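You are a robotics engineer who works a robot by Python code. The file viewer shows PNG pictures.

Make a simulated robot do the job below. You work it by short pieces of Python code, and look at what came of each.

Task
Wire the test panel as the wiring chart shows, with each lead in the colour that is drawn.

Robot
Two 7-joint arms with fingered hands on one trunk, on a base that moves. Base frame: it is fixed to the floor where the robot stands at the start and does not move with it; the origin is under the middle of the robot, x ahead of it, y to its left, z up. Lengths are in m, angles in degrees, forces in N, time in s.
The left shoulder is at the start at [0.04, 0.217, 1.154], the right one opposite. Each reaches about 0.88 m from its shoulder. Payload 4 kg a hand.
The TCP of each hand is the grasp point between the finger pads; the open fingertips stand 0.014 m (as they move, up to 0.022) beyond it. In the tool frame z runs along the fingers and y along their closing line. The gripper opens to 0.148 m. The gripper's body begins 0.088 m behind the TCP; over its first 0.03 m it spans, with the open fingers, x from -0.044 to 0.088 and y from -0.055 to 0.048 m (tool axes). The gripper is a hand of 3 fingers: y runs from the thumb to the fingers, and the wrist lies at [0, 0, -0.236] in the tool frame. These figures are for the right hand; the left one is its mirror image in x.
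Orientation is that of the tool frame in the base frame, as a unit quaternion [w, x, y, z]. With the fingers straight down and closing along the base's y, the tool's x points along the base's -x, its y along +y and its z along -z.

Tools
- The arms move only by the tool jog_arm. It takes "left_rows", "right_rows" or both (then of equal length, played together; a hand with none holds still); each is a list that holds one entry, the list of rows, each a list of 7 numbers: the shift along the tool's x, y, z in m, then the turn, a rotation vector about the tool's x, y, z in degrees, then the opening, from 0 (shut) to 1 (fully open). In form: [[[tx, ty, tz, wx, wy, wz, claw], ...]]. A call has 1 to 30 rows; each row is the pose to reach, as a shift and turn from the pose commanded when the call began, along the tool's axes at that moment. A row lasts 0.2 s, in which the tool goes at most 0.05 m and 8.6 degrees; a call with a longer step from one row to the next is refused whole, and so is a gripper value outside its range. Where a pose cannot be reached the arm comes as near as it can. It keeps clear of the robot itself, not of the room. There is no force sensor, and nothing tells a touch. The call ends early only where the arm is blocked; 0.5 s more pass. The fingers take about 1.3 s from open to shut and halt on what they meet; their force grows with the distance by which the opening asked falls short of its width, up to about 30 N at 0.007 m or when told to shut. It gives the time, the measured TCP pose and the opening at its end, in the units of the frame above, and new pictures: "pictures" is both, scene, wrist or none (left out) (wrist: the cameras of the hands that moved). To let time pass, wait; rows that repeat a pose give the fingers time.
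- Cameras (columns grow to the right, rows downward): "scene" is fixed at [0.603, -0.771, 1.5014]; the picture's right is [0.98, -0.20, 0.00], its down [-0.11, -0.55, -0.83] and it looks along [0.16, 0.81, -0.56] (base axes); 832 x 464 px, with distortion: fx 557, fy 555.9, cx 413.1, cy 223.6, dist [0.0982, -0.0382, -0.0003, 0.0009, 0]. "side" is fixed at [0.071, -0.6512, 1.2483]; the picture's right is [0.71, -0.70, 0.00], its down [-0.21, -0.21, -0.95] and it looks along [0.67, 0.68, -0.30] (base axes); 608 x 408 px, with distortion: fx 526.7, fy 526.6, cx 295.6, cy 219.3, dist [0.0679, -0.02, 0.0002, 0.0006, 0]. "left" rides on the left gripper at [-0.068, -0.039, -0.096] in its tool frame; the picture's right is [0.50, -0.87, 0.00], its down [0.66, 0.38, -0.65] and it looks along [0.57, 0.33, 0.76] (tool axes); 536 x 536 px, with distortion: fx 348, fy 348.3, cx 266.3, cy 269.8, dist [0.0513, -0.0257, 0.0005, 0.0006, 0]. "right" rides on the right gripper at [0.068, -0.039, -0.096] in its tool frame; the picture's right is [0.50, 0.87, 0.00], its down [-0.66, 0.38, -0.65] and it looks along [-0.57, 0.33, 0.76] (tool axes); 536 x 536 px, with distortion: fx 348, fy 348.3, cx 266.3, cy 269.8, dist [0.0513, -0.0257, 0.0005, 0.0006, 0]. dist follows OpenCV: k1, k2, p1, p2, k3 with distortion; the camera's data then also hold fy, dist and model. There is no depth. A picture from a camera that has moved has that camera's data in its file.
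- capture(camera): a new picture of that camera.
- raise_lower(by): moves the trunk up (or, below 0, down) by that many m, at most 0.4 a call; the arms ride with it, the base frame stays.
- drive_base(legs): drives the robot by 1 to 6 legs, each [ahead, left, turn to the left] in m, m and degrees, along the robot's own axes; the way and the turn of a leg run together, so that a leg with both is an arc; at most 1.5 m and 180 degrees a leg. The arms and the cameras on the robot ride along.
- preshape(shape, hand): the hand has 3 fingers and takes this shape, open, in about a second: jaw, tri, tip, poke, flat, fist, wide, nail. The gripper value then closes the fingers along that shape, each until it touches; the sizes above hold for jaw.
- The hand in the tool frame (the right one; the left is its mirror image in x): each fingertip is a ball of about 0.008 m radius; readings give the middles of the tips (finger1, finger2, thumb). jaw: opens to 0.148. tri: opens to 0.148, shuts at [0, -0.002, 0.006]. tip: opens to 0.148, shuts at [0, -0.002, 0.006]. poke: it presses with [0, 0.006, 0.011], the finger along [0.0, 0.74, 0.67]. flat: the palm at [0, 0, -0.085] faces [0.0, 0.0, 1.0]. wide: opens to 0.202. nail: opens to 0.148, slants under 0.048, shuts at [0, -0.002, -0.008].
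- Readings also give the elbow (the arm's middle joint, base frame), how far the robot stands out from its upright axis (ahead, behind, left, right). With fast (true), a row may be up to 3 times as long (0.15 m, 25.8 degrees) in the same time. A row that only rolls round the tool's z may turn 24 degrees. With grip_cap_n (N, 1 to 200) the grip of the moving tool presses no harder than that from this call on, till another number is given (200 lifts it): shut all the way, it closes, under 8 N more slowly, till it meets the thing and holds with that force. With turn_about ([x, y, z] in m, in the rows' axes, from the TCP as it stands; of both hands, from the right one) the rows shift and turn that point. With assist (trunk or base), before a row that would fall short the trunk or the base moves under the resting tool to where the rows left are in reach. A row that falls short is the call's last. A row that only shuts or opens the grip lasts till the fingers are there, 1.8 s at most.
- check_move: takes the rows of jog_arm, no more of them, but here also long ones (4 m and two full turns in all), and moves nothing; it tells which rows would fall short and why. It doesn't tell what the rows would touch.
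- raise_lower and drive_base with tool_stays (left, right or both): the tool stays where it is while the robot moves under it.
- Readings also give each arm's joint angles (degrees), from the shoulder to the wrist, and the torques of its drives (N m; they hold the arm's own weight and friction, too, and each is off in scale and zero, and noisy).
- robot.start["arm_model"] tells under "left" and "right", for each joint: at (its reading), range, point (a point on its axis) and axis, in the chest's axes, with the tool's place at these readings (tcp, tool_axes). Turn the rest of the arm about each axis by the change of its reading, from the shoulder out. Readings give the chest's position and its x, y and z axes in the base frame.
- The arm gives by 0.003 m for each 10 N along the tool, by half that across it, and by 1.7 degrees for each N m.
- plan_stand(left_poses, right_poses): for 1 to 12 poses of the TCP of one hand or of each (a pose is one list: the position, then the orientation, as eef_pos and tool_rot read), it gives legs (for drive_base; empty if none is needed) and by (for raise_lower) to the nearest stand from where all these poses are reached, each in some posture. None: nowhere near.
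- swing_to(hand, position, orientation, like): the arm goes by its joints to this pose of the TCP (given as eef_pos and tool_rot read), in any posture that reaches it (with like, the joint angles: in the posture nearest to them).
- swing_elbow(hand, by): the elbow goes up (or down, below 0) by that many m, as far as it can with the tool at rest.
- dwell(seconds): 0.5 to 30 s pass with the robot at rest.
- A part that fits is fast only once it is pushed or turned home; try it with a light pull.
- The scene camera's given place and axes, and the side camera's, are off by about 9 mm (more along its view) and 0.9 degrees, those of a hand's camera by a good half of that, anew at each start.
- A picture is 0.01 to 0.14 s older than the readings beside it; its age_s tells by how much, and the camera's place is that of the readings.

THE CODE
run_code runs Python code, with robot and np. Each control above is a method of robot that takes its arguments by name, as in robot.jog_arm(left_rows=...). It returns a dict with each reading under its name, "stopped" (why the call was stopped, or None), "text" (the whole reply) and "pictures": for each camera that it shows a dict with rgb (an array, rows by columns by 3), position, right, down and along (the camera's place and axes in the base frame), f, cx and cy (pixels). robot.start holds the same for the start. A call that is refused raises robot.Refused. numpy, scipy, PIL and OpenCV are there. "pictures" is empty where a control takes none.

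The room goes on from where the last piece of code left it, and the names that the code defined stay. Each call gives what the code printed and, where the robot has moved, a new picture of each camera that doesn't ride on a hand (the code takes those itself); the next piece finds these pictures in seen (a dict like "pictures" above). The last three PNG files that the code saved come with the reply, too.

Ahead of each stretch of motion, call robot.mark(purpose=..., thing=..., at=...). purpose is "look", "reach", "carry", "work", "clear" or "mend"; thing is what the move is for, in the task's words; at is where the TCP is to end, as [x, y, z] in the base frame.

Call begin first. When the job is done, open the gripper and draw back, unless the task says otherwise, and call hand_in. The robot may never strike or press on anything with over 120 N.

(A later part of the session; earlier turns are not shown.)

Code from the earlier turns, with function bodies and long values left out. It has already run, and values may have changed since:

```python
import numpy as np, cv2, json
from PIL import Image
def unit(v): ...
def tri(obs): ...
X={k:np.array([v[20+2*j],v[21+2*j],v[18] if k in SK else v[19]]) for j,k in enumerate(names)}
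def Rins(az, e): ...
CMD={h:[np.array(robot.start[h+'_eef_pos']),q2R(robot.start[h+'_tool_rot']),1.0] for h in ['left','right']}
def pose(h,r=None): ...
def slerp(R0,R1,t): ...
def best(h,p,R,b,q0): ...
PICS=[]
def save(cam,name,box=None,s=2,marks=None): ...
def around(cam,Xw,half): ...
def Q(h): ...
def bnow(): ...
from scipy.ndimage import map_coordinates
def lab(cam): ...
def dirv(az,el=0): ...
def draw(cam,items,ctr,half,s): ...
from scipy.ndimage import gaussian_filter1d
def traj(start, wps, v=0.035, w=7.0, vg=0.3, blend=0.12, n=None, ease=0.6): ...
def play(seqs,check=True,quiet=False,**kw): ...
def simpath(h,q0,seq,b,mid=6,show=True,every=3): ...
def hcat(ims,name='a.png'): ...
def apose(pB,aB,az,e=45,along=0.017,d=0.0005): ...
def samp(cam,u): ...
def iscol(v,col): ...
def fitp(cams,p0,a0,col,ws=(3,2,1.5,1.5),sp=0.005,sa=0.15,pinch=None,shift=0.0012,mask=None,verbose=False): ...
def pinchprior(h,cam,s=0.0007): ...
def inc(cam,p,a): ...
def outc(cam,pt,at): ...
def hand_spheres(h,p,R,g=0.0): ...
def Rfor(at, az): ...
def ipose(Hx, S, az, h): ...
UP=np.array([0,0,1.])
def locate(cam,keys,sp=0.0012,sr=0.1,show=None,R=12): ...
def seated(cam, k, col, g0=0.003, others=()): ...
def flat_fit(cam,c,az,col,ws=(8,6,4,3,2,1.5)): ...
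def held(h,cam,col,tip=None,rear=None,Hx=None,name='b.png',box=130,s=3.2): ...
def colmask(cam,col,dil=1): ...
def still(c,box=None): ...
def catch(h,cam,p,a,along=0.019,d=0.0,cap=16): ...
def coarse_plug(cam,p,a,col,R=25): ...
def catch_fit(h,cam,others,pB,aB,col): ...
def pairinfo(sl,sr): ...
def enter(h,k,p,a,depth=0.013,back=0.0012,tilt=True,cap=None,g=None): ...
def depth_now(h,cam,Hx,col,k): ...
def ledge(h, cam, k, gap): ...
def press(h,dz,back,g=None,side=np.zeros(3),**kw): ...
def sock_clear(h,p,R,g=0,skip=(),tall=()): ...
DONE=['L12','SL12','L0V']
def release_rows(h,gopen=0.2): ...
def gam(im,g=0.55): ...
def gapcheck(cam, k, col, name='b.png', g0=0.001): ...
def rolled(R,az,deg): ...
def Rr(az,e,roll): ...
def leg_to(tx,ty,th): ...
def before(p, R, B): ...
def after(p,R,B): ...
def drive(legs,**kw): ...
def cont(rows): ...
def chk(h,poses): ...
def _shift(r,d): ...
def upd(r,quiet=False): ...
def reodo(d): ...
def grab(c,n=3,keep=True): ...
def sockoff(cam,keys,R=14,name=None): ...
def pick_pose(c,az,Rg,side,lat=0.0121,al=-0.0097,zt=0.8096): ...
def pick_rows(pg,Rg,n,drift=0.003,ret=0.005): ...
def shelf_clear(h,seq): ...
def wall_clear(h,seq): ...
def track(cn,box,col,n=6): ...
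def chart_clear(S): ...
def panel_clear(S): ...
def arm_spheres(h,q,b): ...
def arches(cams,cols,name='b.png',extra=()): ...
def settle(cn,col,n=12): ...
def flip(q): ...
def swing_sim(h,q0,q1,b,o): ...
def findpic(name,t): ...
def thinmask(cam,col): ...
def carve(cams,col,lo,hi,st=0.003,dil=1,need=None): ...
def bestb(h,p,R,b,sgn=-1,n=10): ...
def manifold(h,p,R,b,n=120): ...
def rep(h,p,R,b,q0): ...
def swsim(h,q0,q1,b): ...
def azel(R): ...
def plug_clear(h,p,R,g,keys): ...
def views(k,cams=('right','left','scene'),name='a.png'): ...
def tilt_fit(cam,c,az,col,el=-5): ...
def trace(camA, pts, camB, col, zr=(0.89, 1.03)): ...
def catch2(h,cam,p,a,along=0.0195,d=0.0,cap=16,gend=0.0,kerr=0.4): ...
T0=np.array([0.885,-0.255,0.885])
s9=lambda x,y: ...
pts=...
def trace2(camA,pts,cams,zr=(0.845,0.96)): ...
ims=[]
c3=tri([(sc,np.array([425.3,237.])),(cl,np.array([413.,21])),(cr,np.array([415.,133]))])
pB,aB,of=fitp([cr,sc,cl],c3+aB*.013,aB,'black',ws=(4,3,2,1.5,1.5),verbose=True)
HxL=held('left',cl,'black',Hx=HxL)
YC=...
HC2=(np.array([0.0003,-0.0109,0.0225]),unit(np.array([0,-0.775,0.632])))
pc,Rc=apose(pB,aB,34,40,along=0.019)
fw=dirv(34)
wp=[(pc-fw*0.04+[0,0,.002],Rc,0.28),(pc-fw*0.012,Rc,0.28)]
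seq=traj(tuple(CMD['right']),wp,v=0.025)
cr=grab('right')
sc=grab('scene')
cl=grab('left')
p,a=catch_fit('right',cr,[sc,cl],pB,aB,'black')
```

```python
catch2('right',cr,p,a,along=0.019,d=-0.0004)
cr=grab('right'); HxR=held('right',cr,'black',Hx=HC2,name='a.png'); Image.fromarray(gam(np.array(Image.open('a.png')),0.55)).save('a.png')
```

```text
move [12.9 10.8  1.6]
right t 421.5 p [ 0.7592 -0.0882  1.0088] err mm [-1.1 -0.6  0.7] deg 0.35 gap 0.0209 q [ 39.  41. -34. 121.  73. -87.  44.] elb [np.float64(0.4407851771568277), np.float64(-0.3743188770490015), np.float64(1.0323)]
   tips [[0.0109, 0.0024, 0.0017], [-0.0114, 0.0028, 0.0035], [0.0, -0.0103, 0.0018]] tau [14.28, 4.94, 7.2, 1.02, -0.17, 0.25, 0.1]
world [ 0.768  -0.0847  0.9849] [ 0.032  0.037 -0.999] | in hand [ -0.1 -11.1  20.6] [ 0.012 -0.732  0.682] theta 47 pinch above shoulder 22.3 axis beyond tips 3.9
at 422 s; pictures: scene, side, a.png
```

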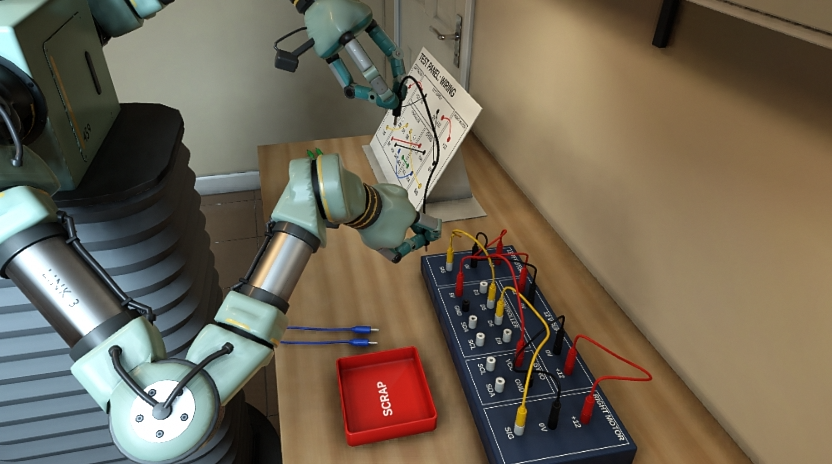

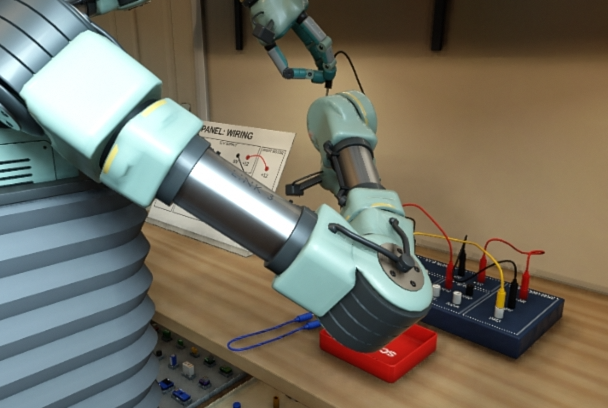

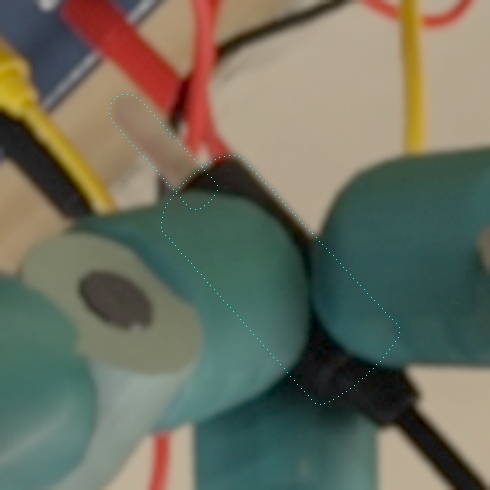

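```python
azD=24
pD,RD=ipose(HxR,X['GGND'],azD,0.015)
pW=np.array([0.79,-0.10,0.965]); RW=Rfor(HxL[1],-38)
N=23
sr=traj(tuple(CMD['right']),[(np.array([0.785,-0.235,0.975]),RD,0),(pD+[-0.05,0,.024],RD,0),(pD+[-0.005,0,.012],RD,0),(pD,RD,0)],n=N,ease=0.9)
sl=traj(tuple(CMD['left']),[(np.array([0.735,-0.06,1.09]),slerp(CMD['left'][1],RW,0.6),0),(pW,RW,0)],n=18)
pairinfo(sl,sr); w1=simpath('right',Q('right'),sr,bnow(),show=False); w2=simpath('left',Q('left'),sl,bnow(),show=False); print(w1,w2)
for x in sr[-10:]: print(((x[0]-pD)*1e3).round(0),end=' ')
print(plug_clear('left',pW,RW,0,['V5','D5']))
if min(w1[0],w2[0])>8:
    robot.mark(purpose='carry',thing='black lead to gyro GND',at=[float(v) for v in pD])
    play({'left':sl,'right':sr})
    cr=grab('right'); sc=grab('scene'); sd=grab('side'); cl=grab('left')
    hcat([gam(save(cr,None,s=1.5),0.55),gam(save(cl,None,s=1.5),0.65)],'b.png')
    hcat([gam(save(c,None,box=around(c,X['GGND']+[0,0,.03],60),s=6),0.6) for c in (sc,sd)],'c.png')
```

```text
hand gap 0.074 span [0.21, 0.19, 0.18, 0.16, 0.16, 0.16, 0.17, 0.17, 0.18, 0.18, 0.19, 0.2]
(np.float64(23.42941098150675), array([ 39.67  ,  40.6893, -28.3647,  77.9892,  76.6738, -64.8734,   3.669 ])) (np.float64(27.80135274342549), array([ 74.0771,   4.8014, -92.449 ,  89.2133,  48.2989, -64.5868,  76.476 ]))
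[-75.  17.  45.] [-64.   9.  35.] [-53.   2.  27.] [-40.   0.  21.] [-28.   0.  18.] [-17.   0.  15.] [-8.  0. 12.] [-3.  0.  7.] [-1.  0.  2.] [0. 0. 0.] [('V5', 79.4, 61.5), ('D5', 99.2, 82.5)]
left t 426.8 p [ 0.7886 -0.1005  0.9641] err mm [-1.4 -0.5 -0.9] deg 0.2 gap 0.0138 q [ 76.   5. -95.  90.  48. -65.  80.] elb [np.float64(0.5928851771568276), np.float64(0.2871811229509985), np.float64(1.1503)]
   tips [[-0.0106, 0.0011, 0.0034], [0.0088, 0.0001, 0.0037], [0.0003, -0.0056, 0.0013]] tau [12.59, -1.41, 8.77, 1.26, -0.68, 0.0, 0.14]
right t 426.8 p [ 0.8799 -0.2655  0.9131] err mm [-0.3  0.1 -0.1] deg 0.28 gap 0.0165 q [ 39.  40. -27.  79.  77. -66.   3.] elb [np.float64(0.4457851771568277), np.float64(-0.3740188770490015), np.float64(1.0348)]
   tips [[0.0104, 0.0014, 0.003], [-0.0114, 0.0021, 0.0033], [-0.0005, -0.0078, 0.001]] tau [16.47, 6.89, 7.31, 2.4, 0.05, 0.51, 0.08]
at 427 s; pictures: scene, side, b.png, c.png
```

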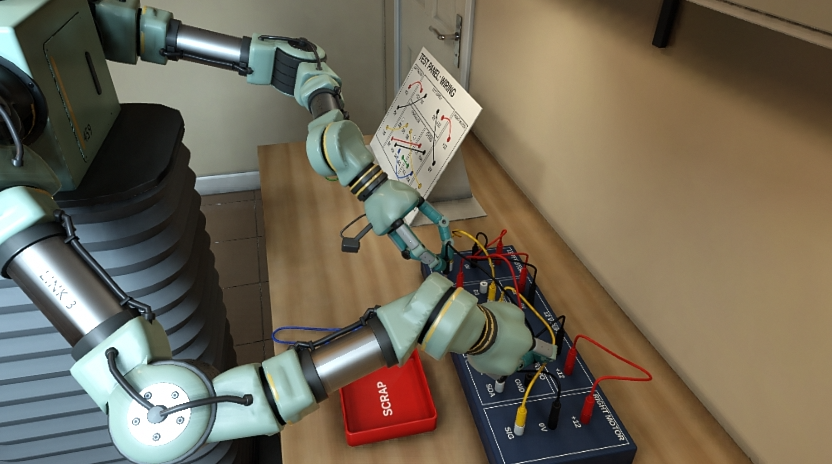

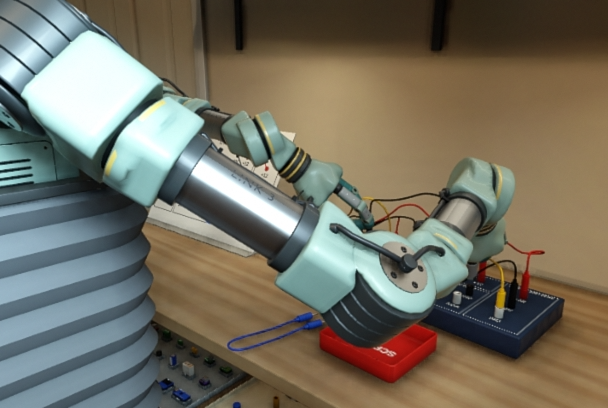

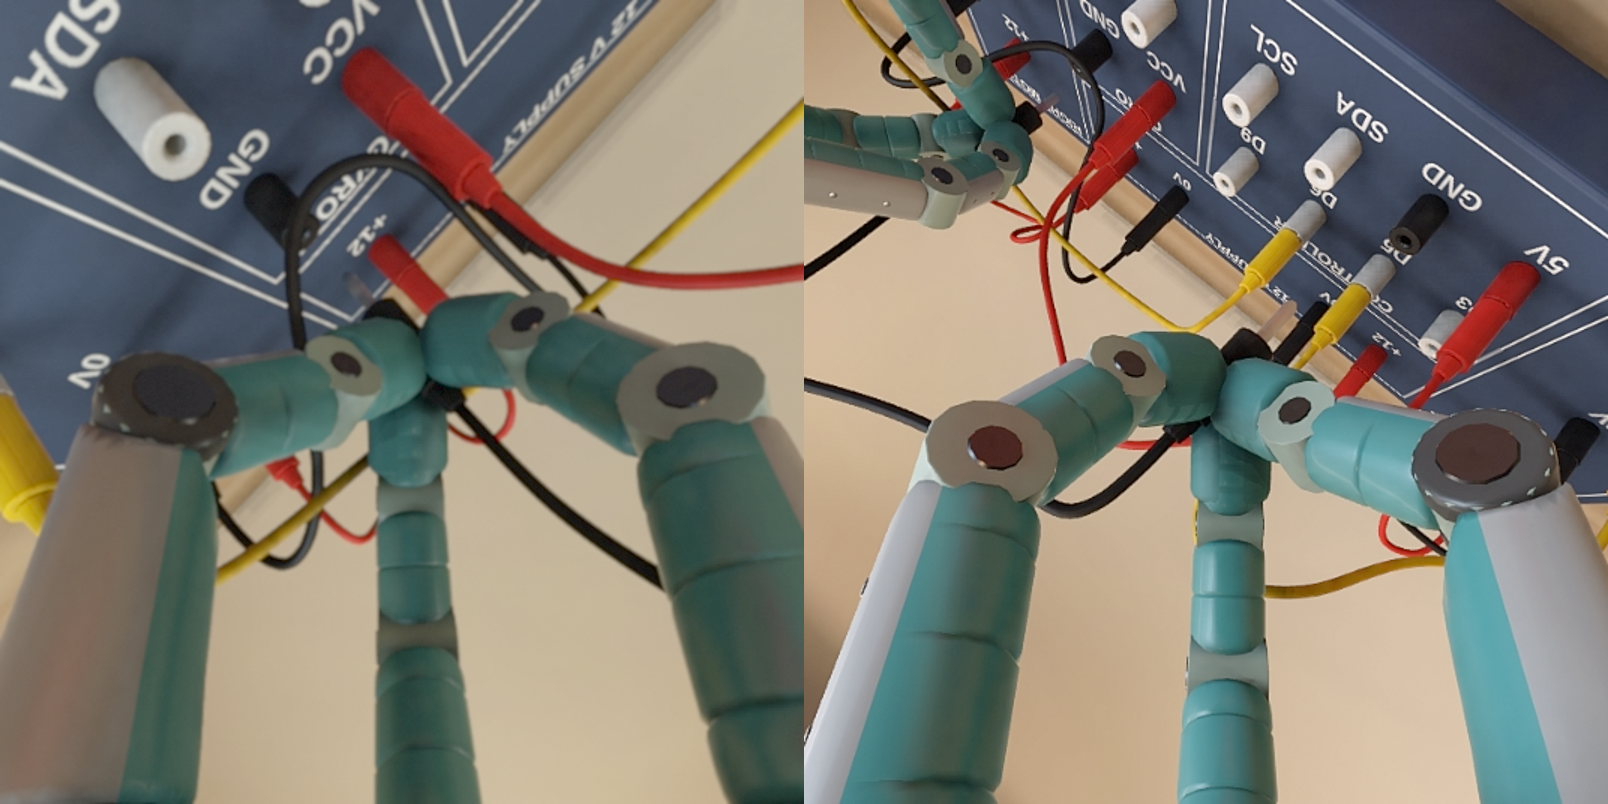

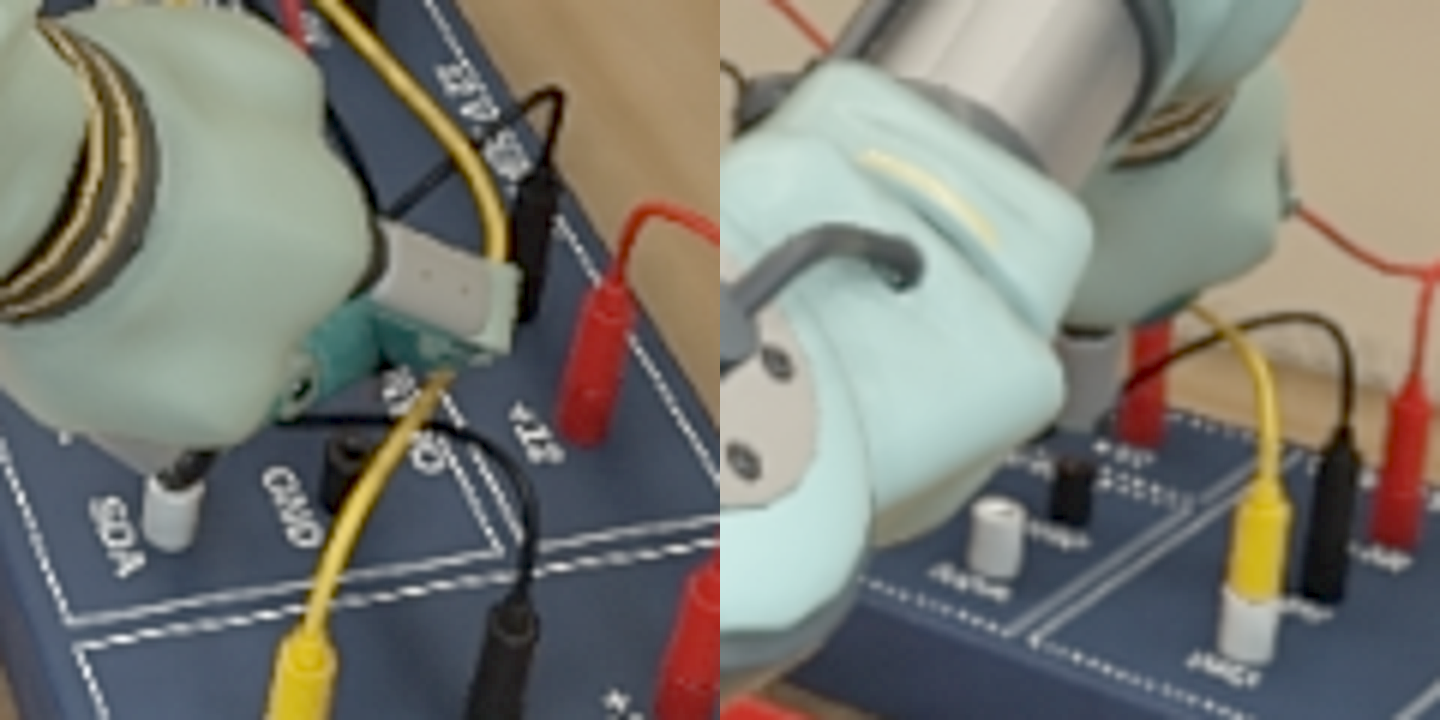

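```python
locate(sc,['GSDA'],sp=0.0008,sr=0.02,R=3); locate(cl,['D9','SCL','GSCL','SDA']); locate(cr,['GSDA'])
hcat([gam(draw(c,[('sock',X['GGND'],UP),('sock',X['VCC'],UP)],X['GGND']+[0,0,.005],hh,330/hh),0.5) for c,hh in [(cr,75),(cl,45)]],'c.png')
p0,a0=outc(cr,*HxR)
mask=lambda c,part,L,u:np.ones(len(u),bool)
p,a,of=fitp([cr],p0,a0,'black',pinch=pinchprior('right',cr),ws=(6,4,3,2,1.5,1.5)); print('own',((p+.016*a-X['GGND'])*1e3).round(1),a.round(3))
p,a,of=fitp([cr,cl],p,a,'black',pinch=pinchprior('right',cr),shift=0.0004,ws=(3,2,1.5,1.5),verbose=True); print('all',((p+.016*a-X['GGND'])*1e3).round(1),a.round(3), (inc(cr,p,a)[0]*1e3).round(1),inc(cr,p,a)[1].round(3))
hcat([gam(draw(c,[('plug',p,a),('sock',X['GGND'],UP)],X['GGND']+[0,0,.018],hh,330/hh),0.5) for c,hh in [(cr,75),(cl,45)]],'a.png')
# loop near the socket: right-camera pixels against the scene picture
def trace3(camA,pts,cams,dr=(0.09,0.2)):
    for u in pts:
        d=camA.ray(np.array(u,float)); P=camA.p+np.arange(dr[0],dr[1],0.0004)[:,None]*d; s=f'{np.round(u)} '
        for c in cams:
            L=lab(c)[...,0]; bh=cv2.morphologyEx(L,cv2.MORPH_BLACKHAT,np.ones((11,11),np.uint8))/(L+3); uv=c.proj(P)
            v=gaussian_filter1d(map_coordinates(bh,[uv[:,1],uv[:,0]],order=1),3); pk=[i for i in range(1,len(v)-1) if v[i]>0.7 and v[i]>=v[i-1] and v[i]>v[i+1]]
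            s+=f'| {c.name}: '+' '.join(str(((P[i]-X['GGND'])*1e3).round().astype(int).tolist()) for i in pk)
        print(s)
trace3(cr,[np.array(q)/1.5 for q in [(450,200),(405,165),(360,160),(320,180),(298,215),(291,260),(295,310)]],[cl,sc])
```

```text
locate [ 0.1  0.1 -0. ] [-0.  0. -0.] res [0. 0.]
locate [-0.8  0.6 -0. ] [-0.02 -0.   -0.02] res [ 0.3  0.2 -0.2 -0.1 -0.6 -0.1 -0.3 -0.3]
locate [2.  0.8 0.9] [-0.01  0.02  0.  ] res [0.1 0. ]
own [-4.   1.9 15.6] [-0.124  0.034 -0.992]
  n [58, 65] sd mm [0.63 0.15 0.23] deg [1.4 0.4] nuis [-0.   -0.   -0.17 -0.1   0.67  0.32]
all [-0.   1.5 14.9] [-0.039  0.025 -0.999] [  0.7 -11.8  21.7] [ 0.051 -0.75   0.659]
[300. 133.] | left: [-40, 27, 46] [-32, 29, 42] [-27, 29, 39] [-20, 30, 36] [-15, 31, 33] [-11, 32, 31] [0, 33, 26] [29, 38, 11]| scene: [16, 36, 17]
[270. 110.] | left: [-20, 29, 23] [-16, 30, 20] [-7, 31, 14] [25, 35, -6]| scene: [22, 35, -4] [30, 36, -10] [43, 38, -18]
[240. 107.] | left: [-48, 21, 34] [-26, 23, 18] [-21, 23, 14] [-15, 24, 10] [-2, 25, 0] [3, 25, -3] [7, 26, -7]| scene: [23, 27, -18]
[213. 120.] | left: [-40, 14, 24] [-29, 14, 16] [-22, 14, 11] [-10, 14, 2]| scene: [0, 14, -6] [14, 14, -17] [23, 14, -24]
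[199. 143.] | left: [-48, 8, 32] [-30, 6, 18] [-16, 5, 7] [-10, 4, 3] [5, 3, -8]| scene: [-15, 5, 7] [2, 3, -6]
[194. 173.] | left: [-26, -2, 21] [-19, -3, 16] [14, -9, -6] [22, -10, -12] [33, -12, -20]| scene: [-19, -3, 17] [-3, -6, 5] [28, -11, -16] [37, -13, -22]
[197. 207.] | left: [-43, -4, 40] [-23, -9, 28] [-17, -11, 25]| scene: [-18, -10, 25] [-10, -12, 21] [-3, -14, 16] [5, -16, 11] [27, -21, -2] [36, -23, -7]
at 427 s; pictures: c.png, a.png
```

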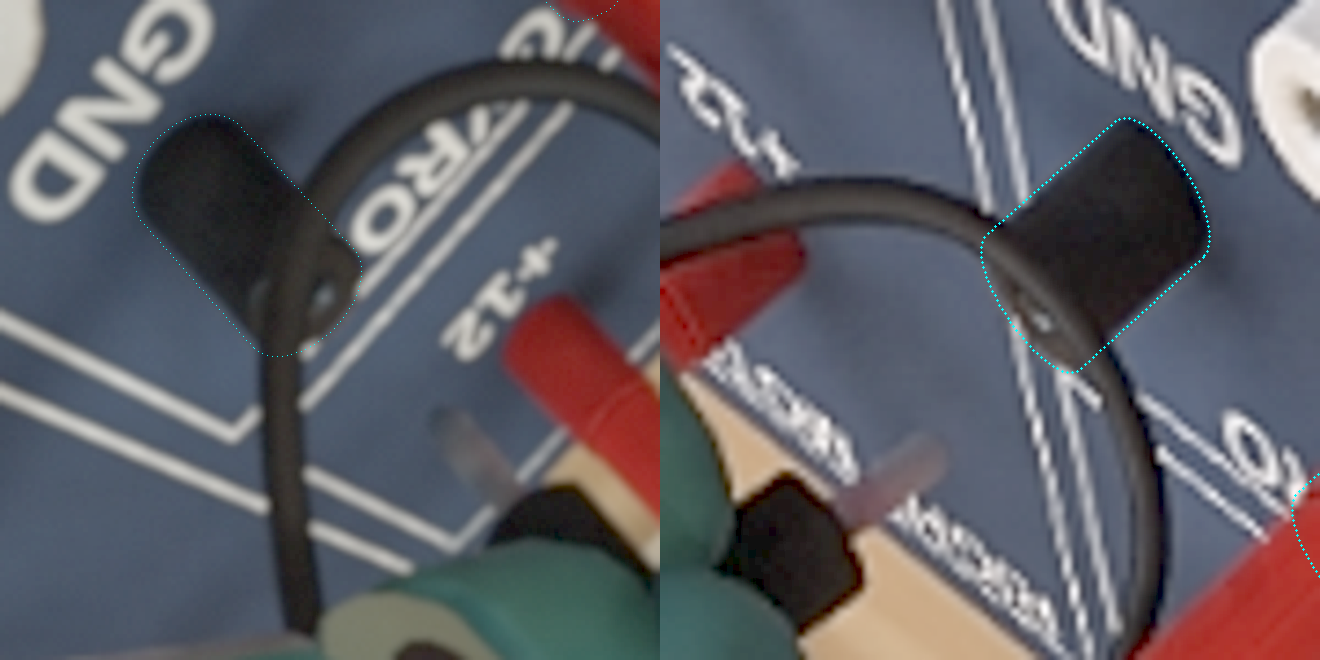

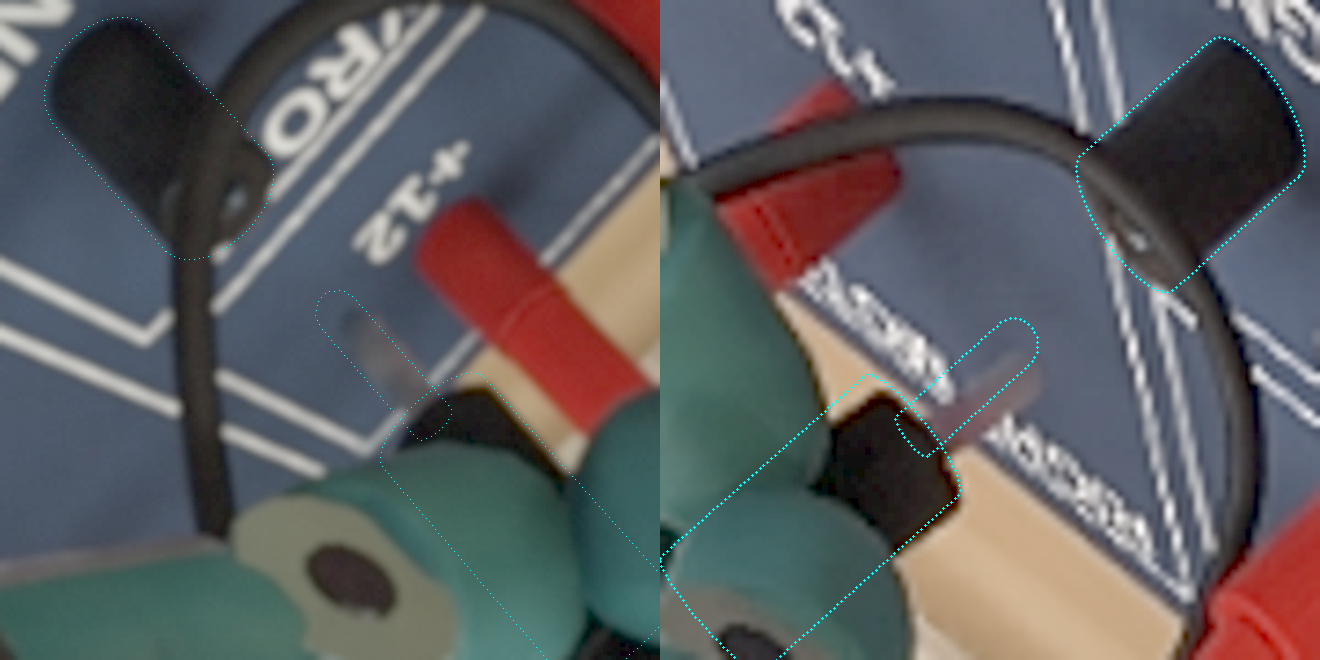

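```python
ctr=X['GGND']+[0,0,.018]
def unz(c,hh,S,q,ox=0): b=around(c,ctr,hh); s=S/hh; return np.array([b[0]+(q[0]-ox+.5)/s-.5,b[1]+(q[1]+.5)/s-.5])
tb=tri([(cr,unz(cr,75,330,(358,327))),(cl,unz(cl,45,330,(1022,373),660))]); print('ball',((tb-X['GGND'])*1e3).round(1))
print([ (c.proj(tb)-unz(c,hh,330,q,ox)).round(1) for c,hh,q,ox in [(cr,75,(358,327),0),(cl,45,(1022,373),660)]])
print(samp(cr,np.array([unz(cr,75,330,q) for q in [(470,420),(450,500),(620,450),(375,350),(300,330)]])).round(1))
print(samp(cl,np.array([unz(cl,45,330,q,660) for q in [(890,470),(780,350),(780,560),(990,395),(1000,300)]])).round(1))
_iscol=iscol
def iscol(v,col):
    if col=='black2': return (np.hypot(v[...,1],v[...,2])<4)&(v[...,0]<9)&(v[...,1]>-1.5)
    return _iscol(v,col)
a1=np.array([0,0,-1.]); p1=tb-a1*0.014
p,a,of=fitp([cr,cl],p1,a1,'black',pinch=pinchprior('right',cr),shift=0.0003,sp=0.0007,sa=0.06,ws=(1.5,1.5,1.2),verbose=True); print('all',((p+.016*a-X['GGND'])*1e3).round(1),a.round(3), (inc(cr,p,a)[0]*1e3).round(1),inc(cr,p,a)[1].round(3))
hcat([gam(draw(c,[('plug',p,a),('sock',X['GGND'],UP)],p-a*0.004,hh,400/hh),0.45) for c,hh in [(cr,70),(cl,45)]],'a.png')
```

```text
ball [ 3.5  1.5 17.4]
[array([-0.2, -0.2]), array([-0.1,  0.1])]
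[[  0.8   0.1   0. ]
 [ 12.8 -10.7   2.5]
 [ 10.   -8.5  -0.7]
 [ 13.4   1.   -1.1]
 [ 10.6   0.7  -9.1]]
[[ 1.   0.6 -0. ]
 [ 9.3 -5.8 -0.8]
 [15.6 -9.5 -2.2]
 [17.6  6.3 -0.7]
 [14.4  1.6 -9.5]]
  n [64, 93] sd mm [0.38 0.12 0.17] deg [0.9 0.3] nuis [ 0.    0.   -0.54  0.17 -0.41 -0.2 ]
all [ 4.   1.3 15.4] [ 0.07   0.018 -0.997] [ -0.3 -10.1  22.9] [-0.001 -0.684  0.729]
at 427 s; pictures: a.png
```

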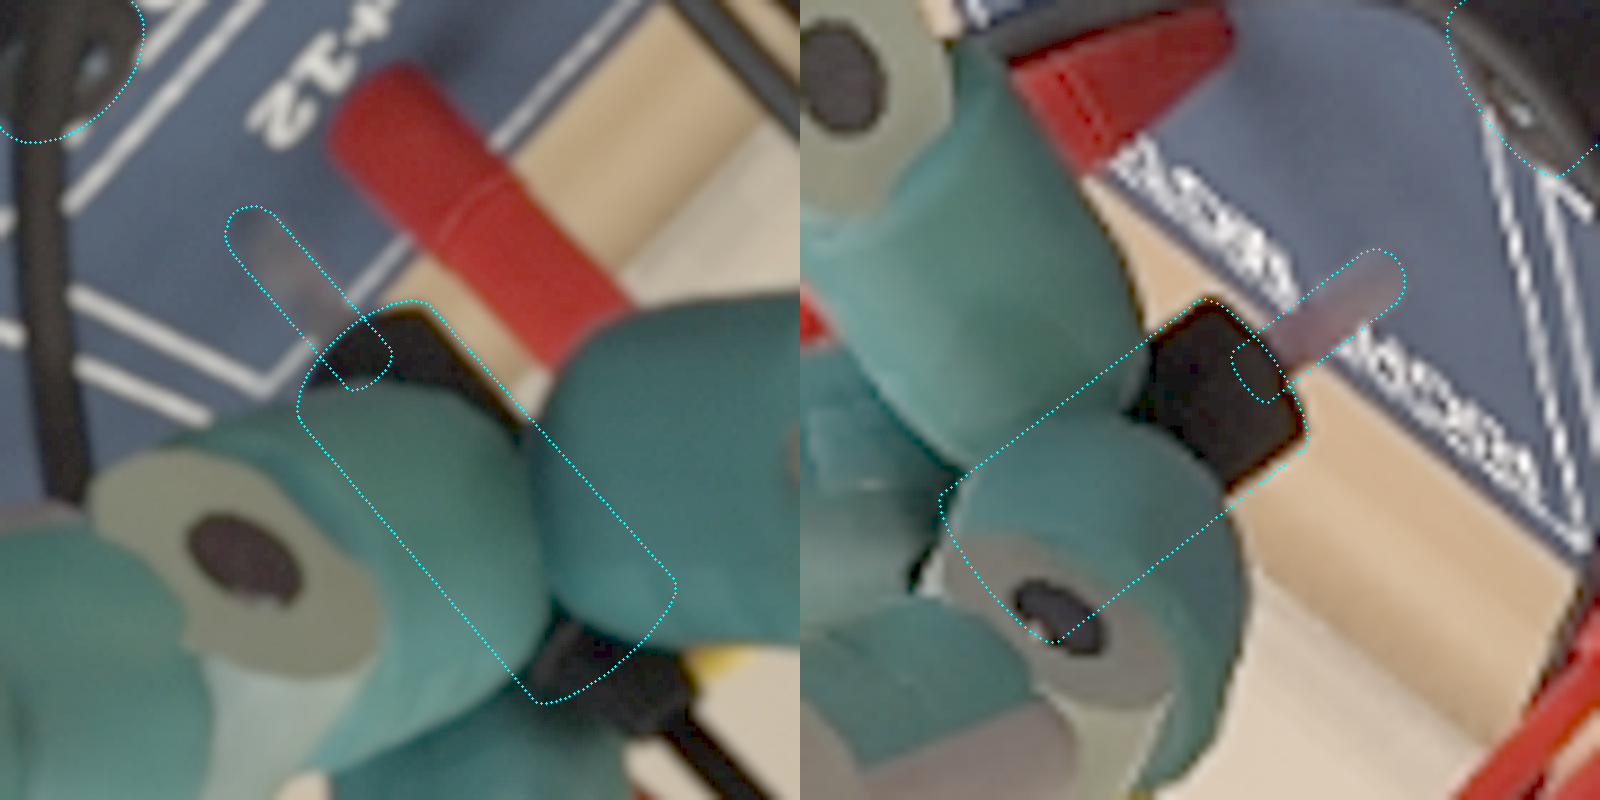

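```python
locate(sd,['GGND'],sp=0.0008,sr=0.02,R=3)
hcat([gam(draw(c,[('plug',p,a),('sock',X['GGND'],UP)],X['GGND']+[0,0,.018],22,18),0.45) for c in (sc,sd)],'a.png')
hcat([gam(save(c,None,box=around(c,X['GGND']+[0,0,.018],22),s=18),0.45) for c in (sc,sd)],'b.png')
```

```text
locate [-0.  -1.2  0.1] [ 0.01 -0.   -0.  ] res [-0.  -0.3]
at 427 s; pictures: a.png, b.png
```

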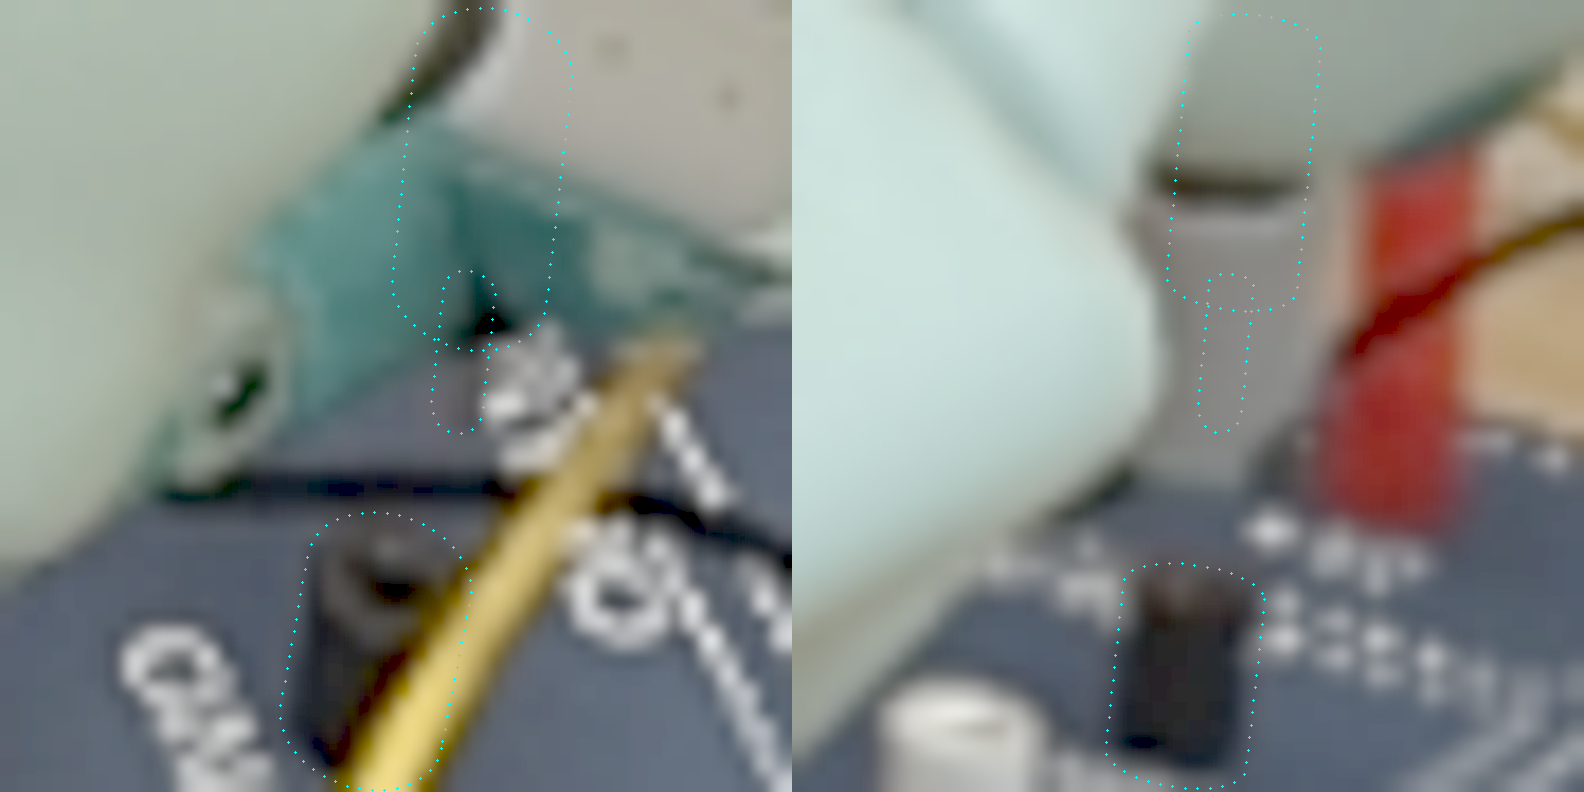

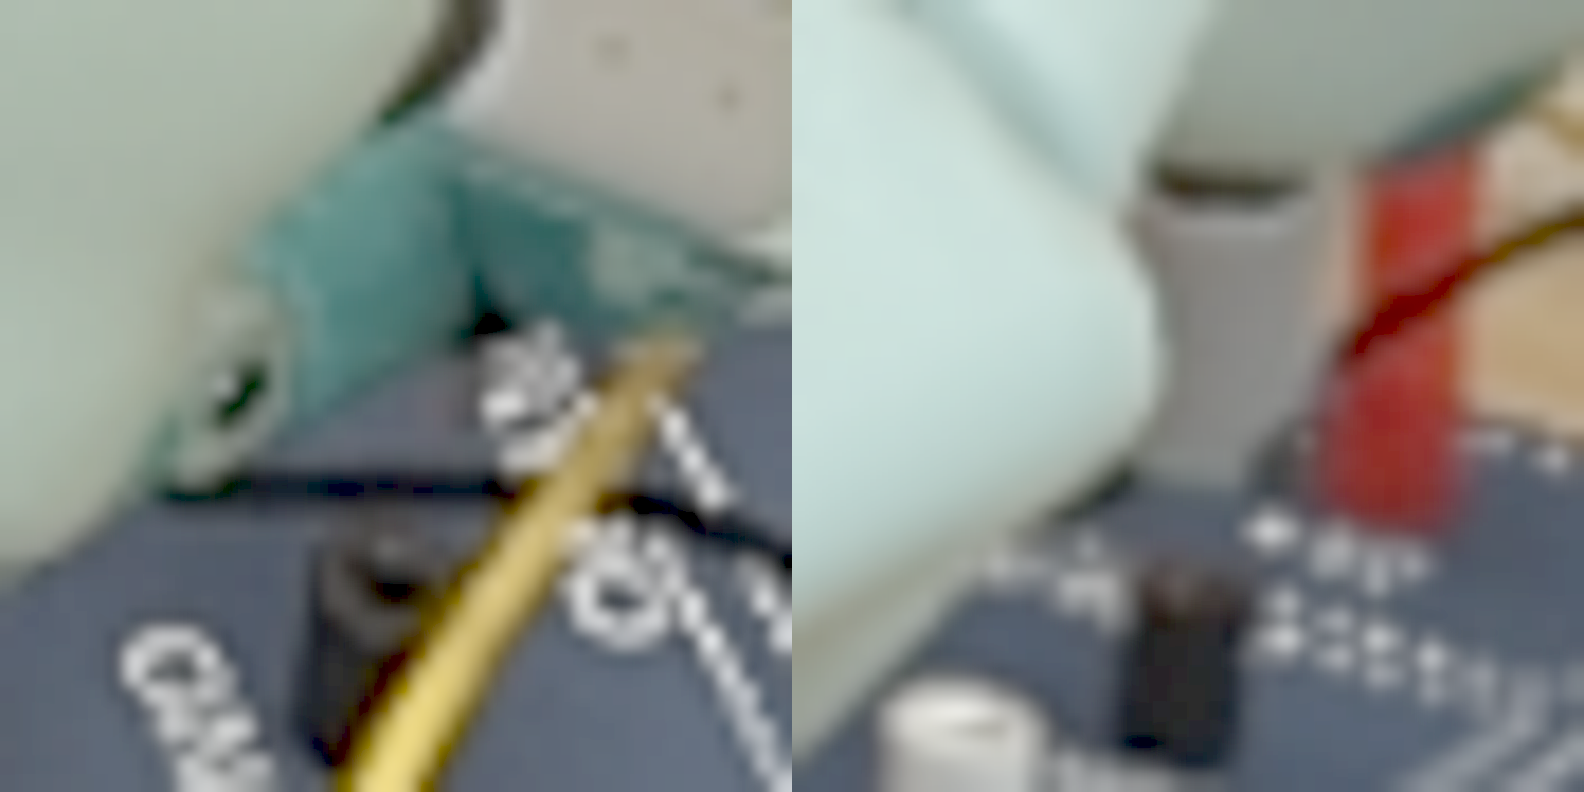

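```python
HxR=inc(cr,p,a); tip=p+.016*a; a2=unit(a+0.3*np.array([0,0,-1.])); p2=tip-.016*a2
robot.mark(purpose='work',thing='black plug into gyro GND',at=[float(v) for v in ipose(HxR,X['GGND'],azD,-0.016)[0]])
enter('right','GGND',p2,a2,depth=0.013,back=0.0008)
C={}
def views(k,cams=('right','left','scene'),name='a.png',g=0.65):
    out=[]; C={}
    for n in cams:
        c=grab(n); C[n]=c; s=c.fx/np.linalg.norm(c.p-X[k]); hh=int(np.clip(0.028*s,22,80)); out.append(gam(save(c,None,box=around(c,X[k]+[0,0,.008],hh),s=280/hh),g))
    hcat(out,name); return C
C=views('GGND',g=0.45)
```

```text
right t 428.7 p [ 0.8793 -0.2693  0.8893] err mm [ 1.8 -2.6  4. ] deg 0.56 gap 0.0141 q [ 40.  39. -28.  75.  77. -66.   2.] elb [np.float64(0.4468851771568277), np.float64(-0.3691188770490015), np.float64(1.0344)]
   tips [[0.0102, 0.0023, 0.0044], [-0.0106, 0.0032, 0.0041], [-0.0001, -0.007, 0.0009]] tau [12.89, 7.16, 5.93, -0.07, -0.24, -0.29, 0.08]
force [-0.1  1.   5.5]
at 429 s; pictures: scene, side, a.png
```

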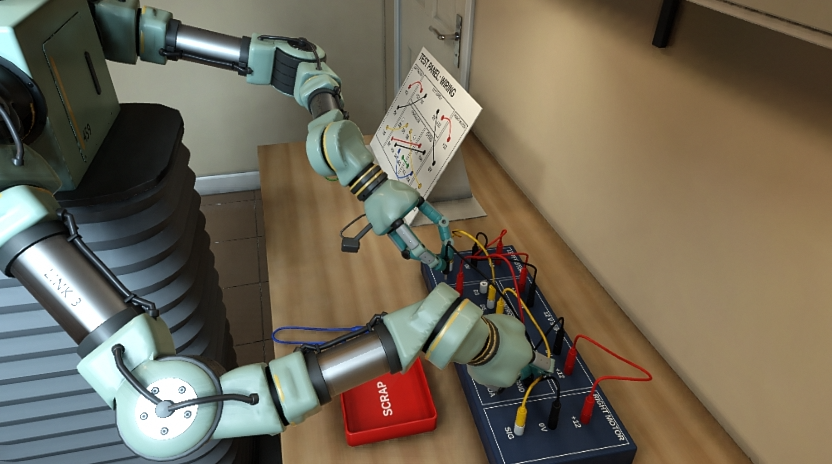

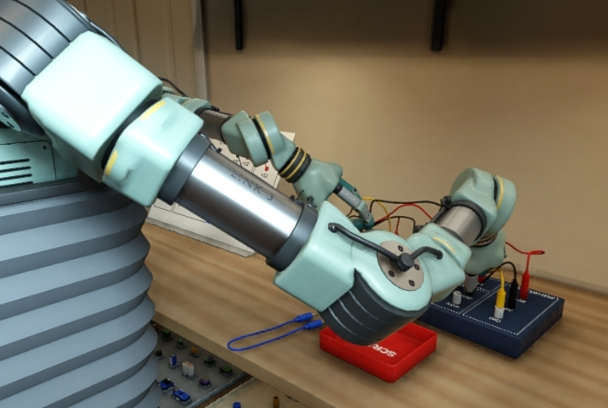

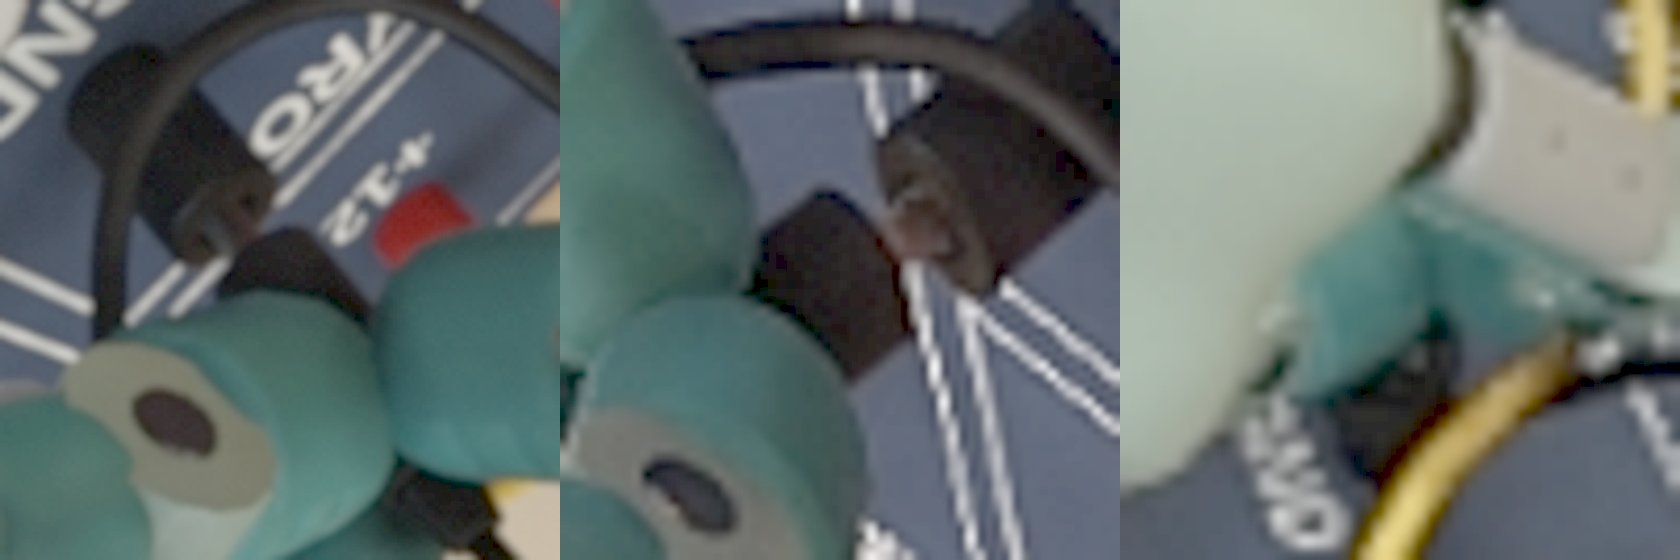

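```python
press('right',0.0125,0.0008,grip_cap_n=200)
C=views('GGND',g=0.45)
```

```text
right t 429.9 p [ 0.8782 -0.2681  0.8796] err mm [ 1.4 -1.1  6.8] deg 1.07 gap 0.0126 q [ 39.  39. -28.  74.  77. -64.  -0.] elb [np.float64(0.4446851771568277), np.float64(-0.3653188770490015), np.float64(1.0284)]
   tips [[0.0102, 0.0023, 0.0044], [-0.0096, 0.0018, 0.0041], [0.0003, -0.0008, -0.0018]] tau [8.72, 6.67, 3.96, -0.89, -0.55, -1.37, 0.06]
force [ 2.3  1.2 10.4]
at 430 s; pictures: scene, side, a.png
```

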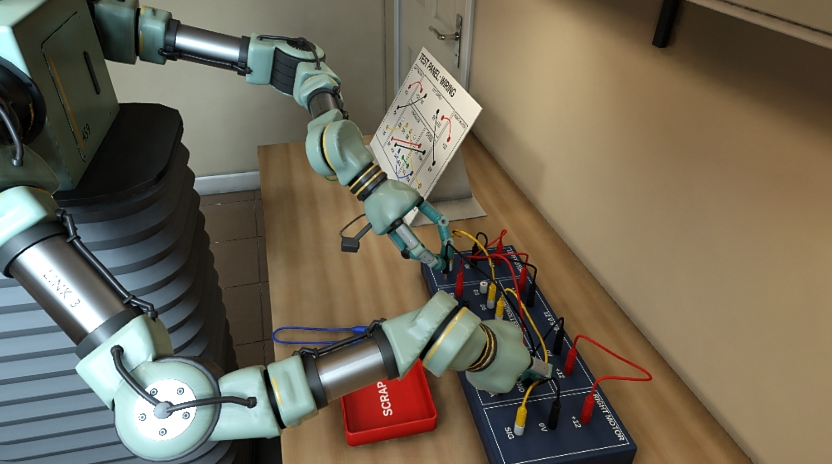

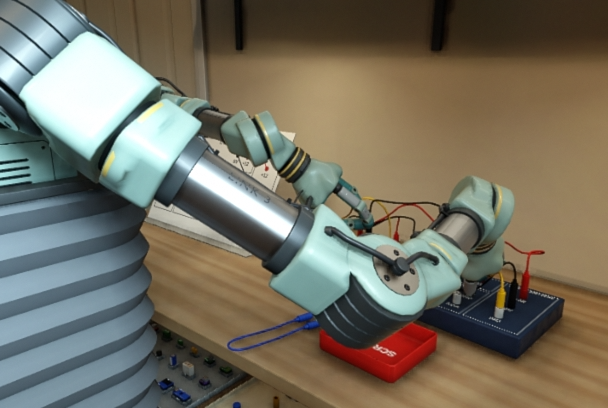

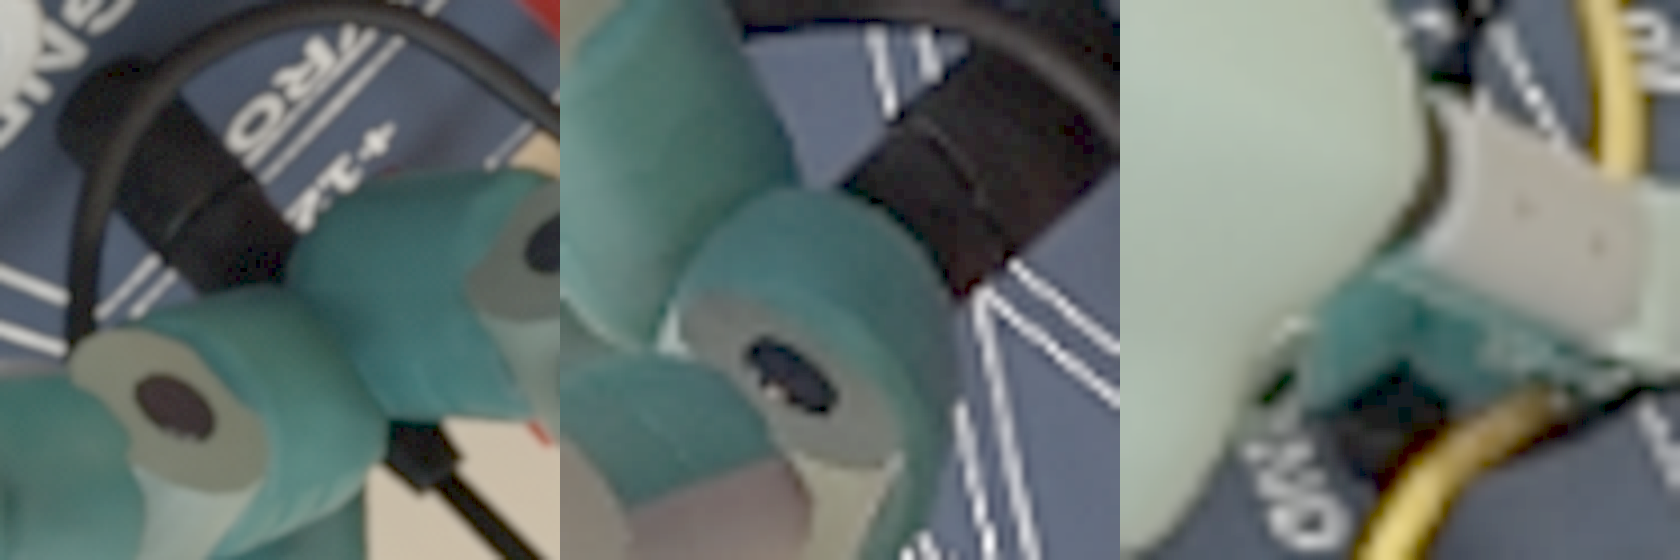

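```python
DONE.append('GGND')
cl=C['left']; HxL=held('left',cl,'black',Hx=HxL); Image.fromarray(gam(np.array(Image.open('b.png')),0.55)).save('b.png')
for az in (-35,-25,-15,-8,0):
    p,R=ipose(HxL,X['GND'],az,-0.018); m,q=best('left',p,R,bnow(),Q('left'))
    print(az,round(m),q.round(),sock_clear('left',p,R,0,skip=['GND']),plug_clear('left',p,R,0,['V5','D5']),plug_clear('left',p+[0,0,.006],R,0.15,['V5']))
```

```text
world [ 0.7962 -0.1041  0.9397] [ 0.016  0.04  -0.999] | in hand [ -0.1 -12.4  21.5] [-0.016 -0.784  0.621] theta 52 pinch above shoulder 20.7 axis beyond tips 6.1
-35 25 [ 57.   2. -78.  72.  36. -56.  60.] ([(0.0176, 'V5'), (0.0267, 'SDA')], 0.0164) [('V5', 6.2, -9.7), ('D5', 27.4, 31.4)] [('V5', 8.9, -5.2)]
-25 21 [ 56.  -2. -78.  72.  30. -66.  74.] ([(0.0215, 'V5'), (0.0257, 'SDA')], 0.0164) [('V5', 5.7, -7.1), ('D5', 28.9, 32.9)] [('V5', 6.3, -7.6)]
-15 16 [ 55.  -7. -77.  69.  27. -76.  86.] ([(0.0242, 'V5'), (0.0248, 'SDA')], 0.0164) [('V5', 6.1, -1.4), ('D5', 30.4, 34.4)] [('V5', 4.9, -6.8)]
-8 12 [ 55. -11. -77.  65.  26. -82.  94.] ([(0.0243, 'SDA'), (0.0243, 'V5')], 0.0164) [('V5', 7.1, 2.1), ('D5', 31.4, 35.4)] [('V5', 4.8, -2.8)]
0 8 [ 55. -15. -77.  58.  26. -87. 102.] ([(0.0239, 'SDA'), (0.0244, 'V5')], 0.0164) [('V5', 8.8, 6.6), ('D5', 32.6, 36.6)] [('V5', 5.7, 2.3)]
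at 430 s; pictures: b.png
```

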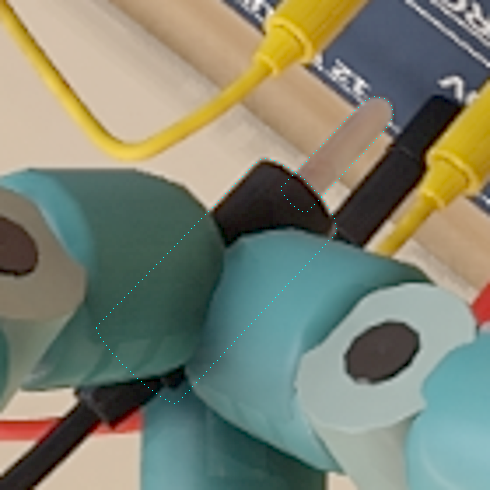

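```python
pc,Rc,g=CMD['right']; bk=-unit(Rc[:,2]*[1,1,0]); pm=pose('right')[0]; pm[:2]=pc[:2]
rows=[(0.5*(pc+pm),Rc,0.05),(pm+[0,0,.002],Rc,0.11),(pm+[0,0,.007]+bk*.003,Rc,0.15),(pm+[0,0,.016]+bk*.011,Rc,0.16)]
PWR=np.array([0.725,-0.27,0.97])
ret=traj(rows[-1],[(pm+[0,0,.04]+bk*.05,Rc,0.16),(pm+[0,0,.06]+bk*.09,Rc,0.2),(PWR,Rins(34,42),0.28)],v=0.028)
sr=rows+ret
azS=-14; pS,RS=ipose(HxL,X['GND'],azS,0.014)
sl=[tuple(CMD['left'])]*4+traj(tuple(CMD['left']),[(pS-dirv(azS)*0.022+[0,-0.002,.010],RS,0),(pS,RS,0)],n=len(sr)-4)
print(len(sr)); pairinfo(sl,sr); print(simpath('right',Q('right'),sr,bnow(),show=False)[0],simpath('left',Q('left'),sl,bnow(),show=False)[0])
robot.mark(purpose='carry',thing='black lead to controller GND',at=[float(v) for v in pS])
play({'left':sl,'right':sr})
cl=grab('left'); cr=grab('right'); sc=grab('scene'); sd=grab('side')
hcat([gam(save(cl,None,s=1.5),0.65),gam(save(cr,None,s=1.5),0.65)],'b.png')
Image.fromarray(gam(save(sc,None,box=(420,200,660,450),s=4),0.6)).save('c.png')
```

```text
12
hand gap 0.079 span [0.21, 0.2, 0.2, 0.2, 0.21, 0.21]
32.38396210202889 17.419651418359468
left t 432.8 p [ 0.8298 -0.0903  0.9114] err mm [-0.7  0.1 -1.7] deg 0.18 gap 0.0131 q [ 67.  -5. -92.  74.  40. -80. 101.] elb [np.float64(0.5703851771568277), np.float64(0.2235811229509985), np.float64(1.1037)]
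   tips [[-0.0107, 0.0, 0.0041], [0.0088, 0.0001, 0.0037], [0.0003, -0.0056, 0.0013]] tau [12.45, -4.12, 7.23, 1.59, -1.06, -0.12, 0.09]
right t 432.8 p [ 0.7265 -0.2718  0.9695] err mm [ 1.5 -1.8 -0.5] deg 0.35 gap 0.04 q [ 17.  64. -17. 112.  89. -62.  10.] elb [np.float64(0.3203851771568277), np.float64(-0.46841887704900154), np.float64(1.0889)]
   tips [[0.0245, 0.0138, 0.0061], [-0.0252, 0.0143, 0.0058], [0.0, -0.0285, 0.0067]] tau [9.75, 13.63, 7.93, 0.83, 0.18, 0.49, 0.05]
at 433 s; pictures: scene, side, b.png, c.png
```

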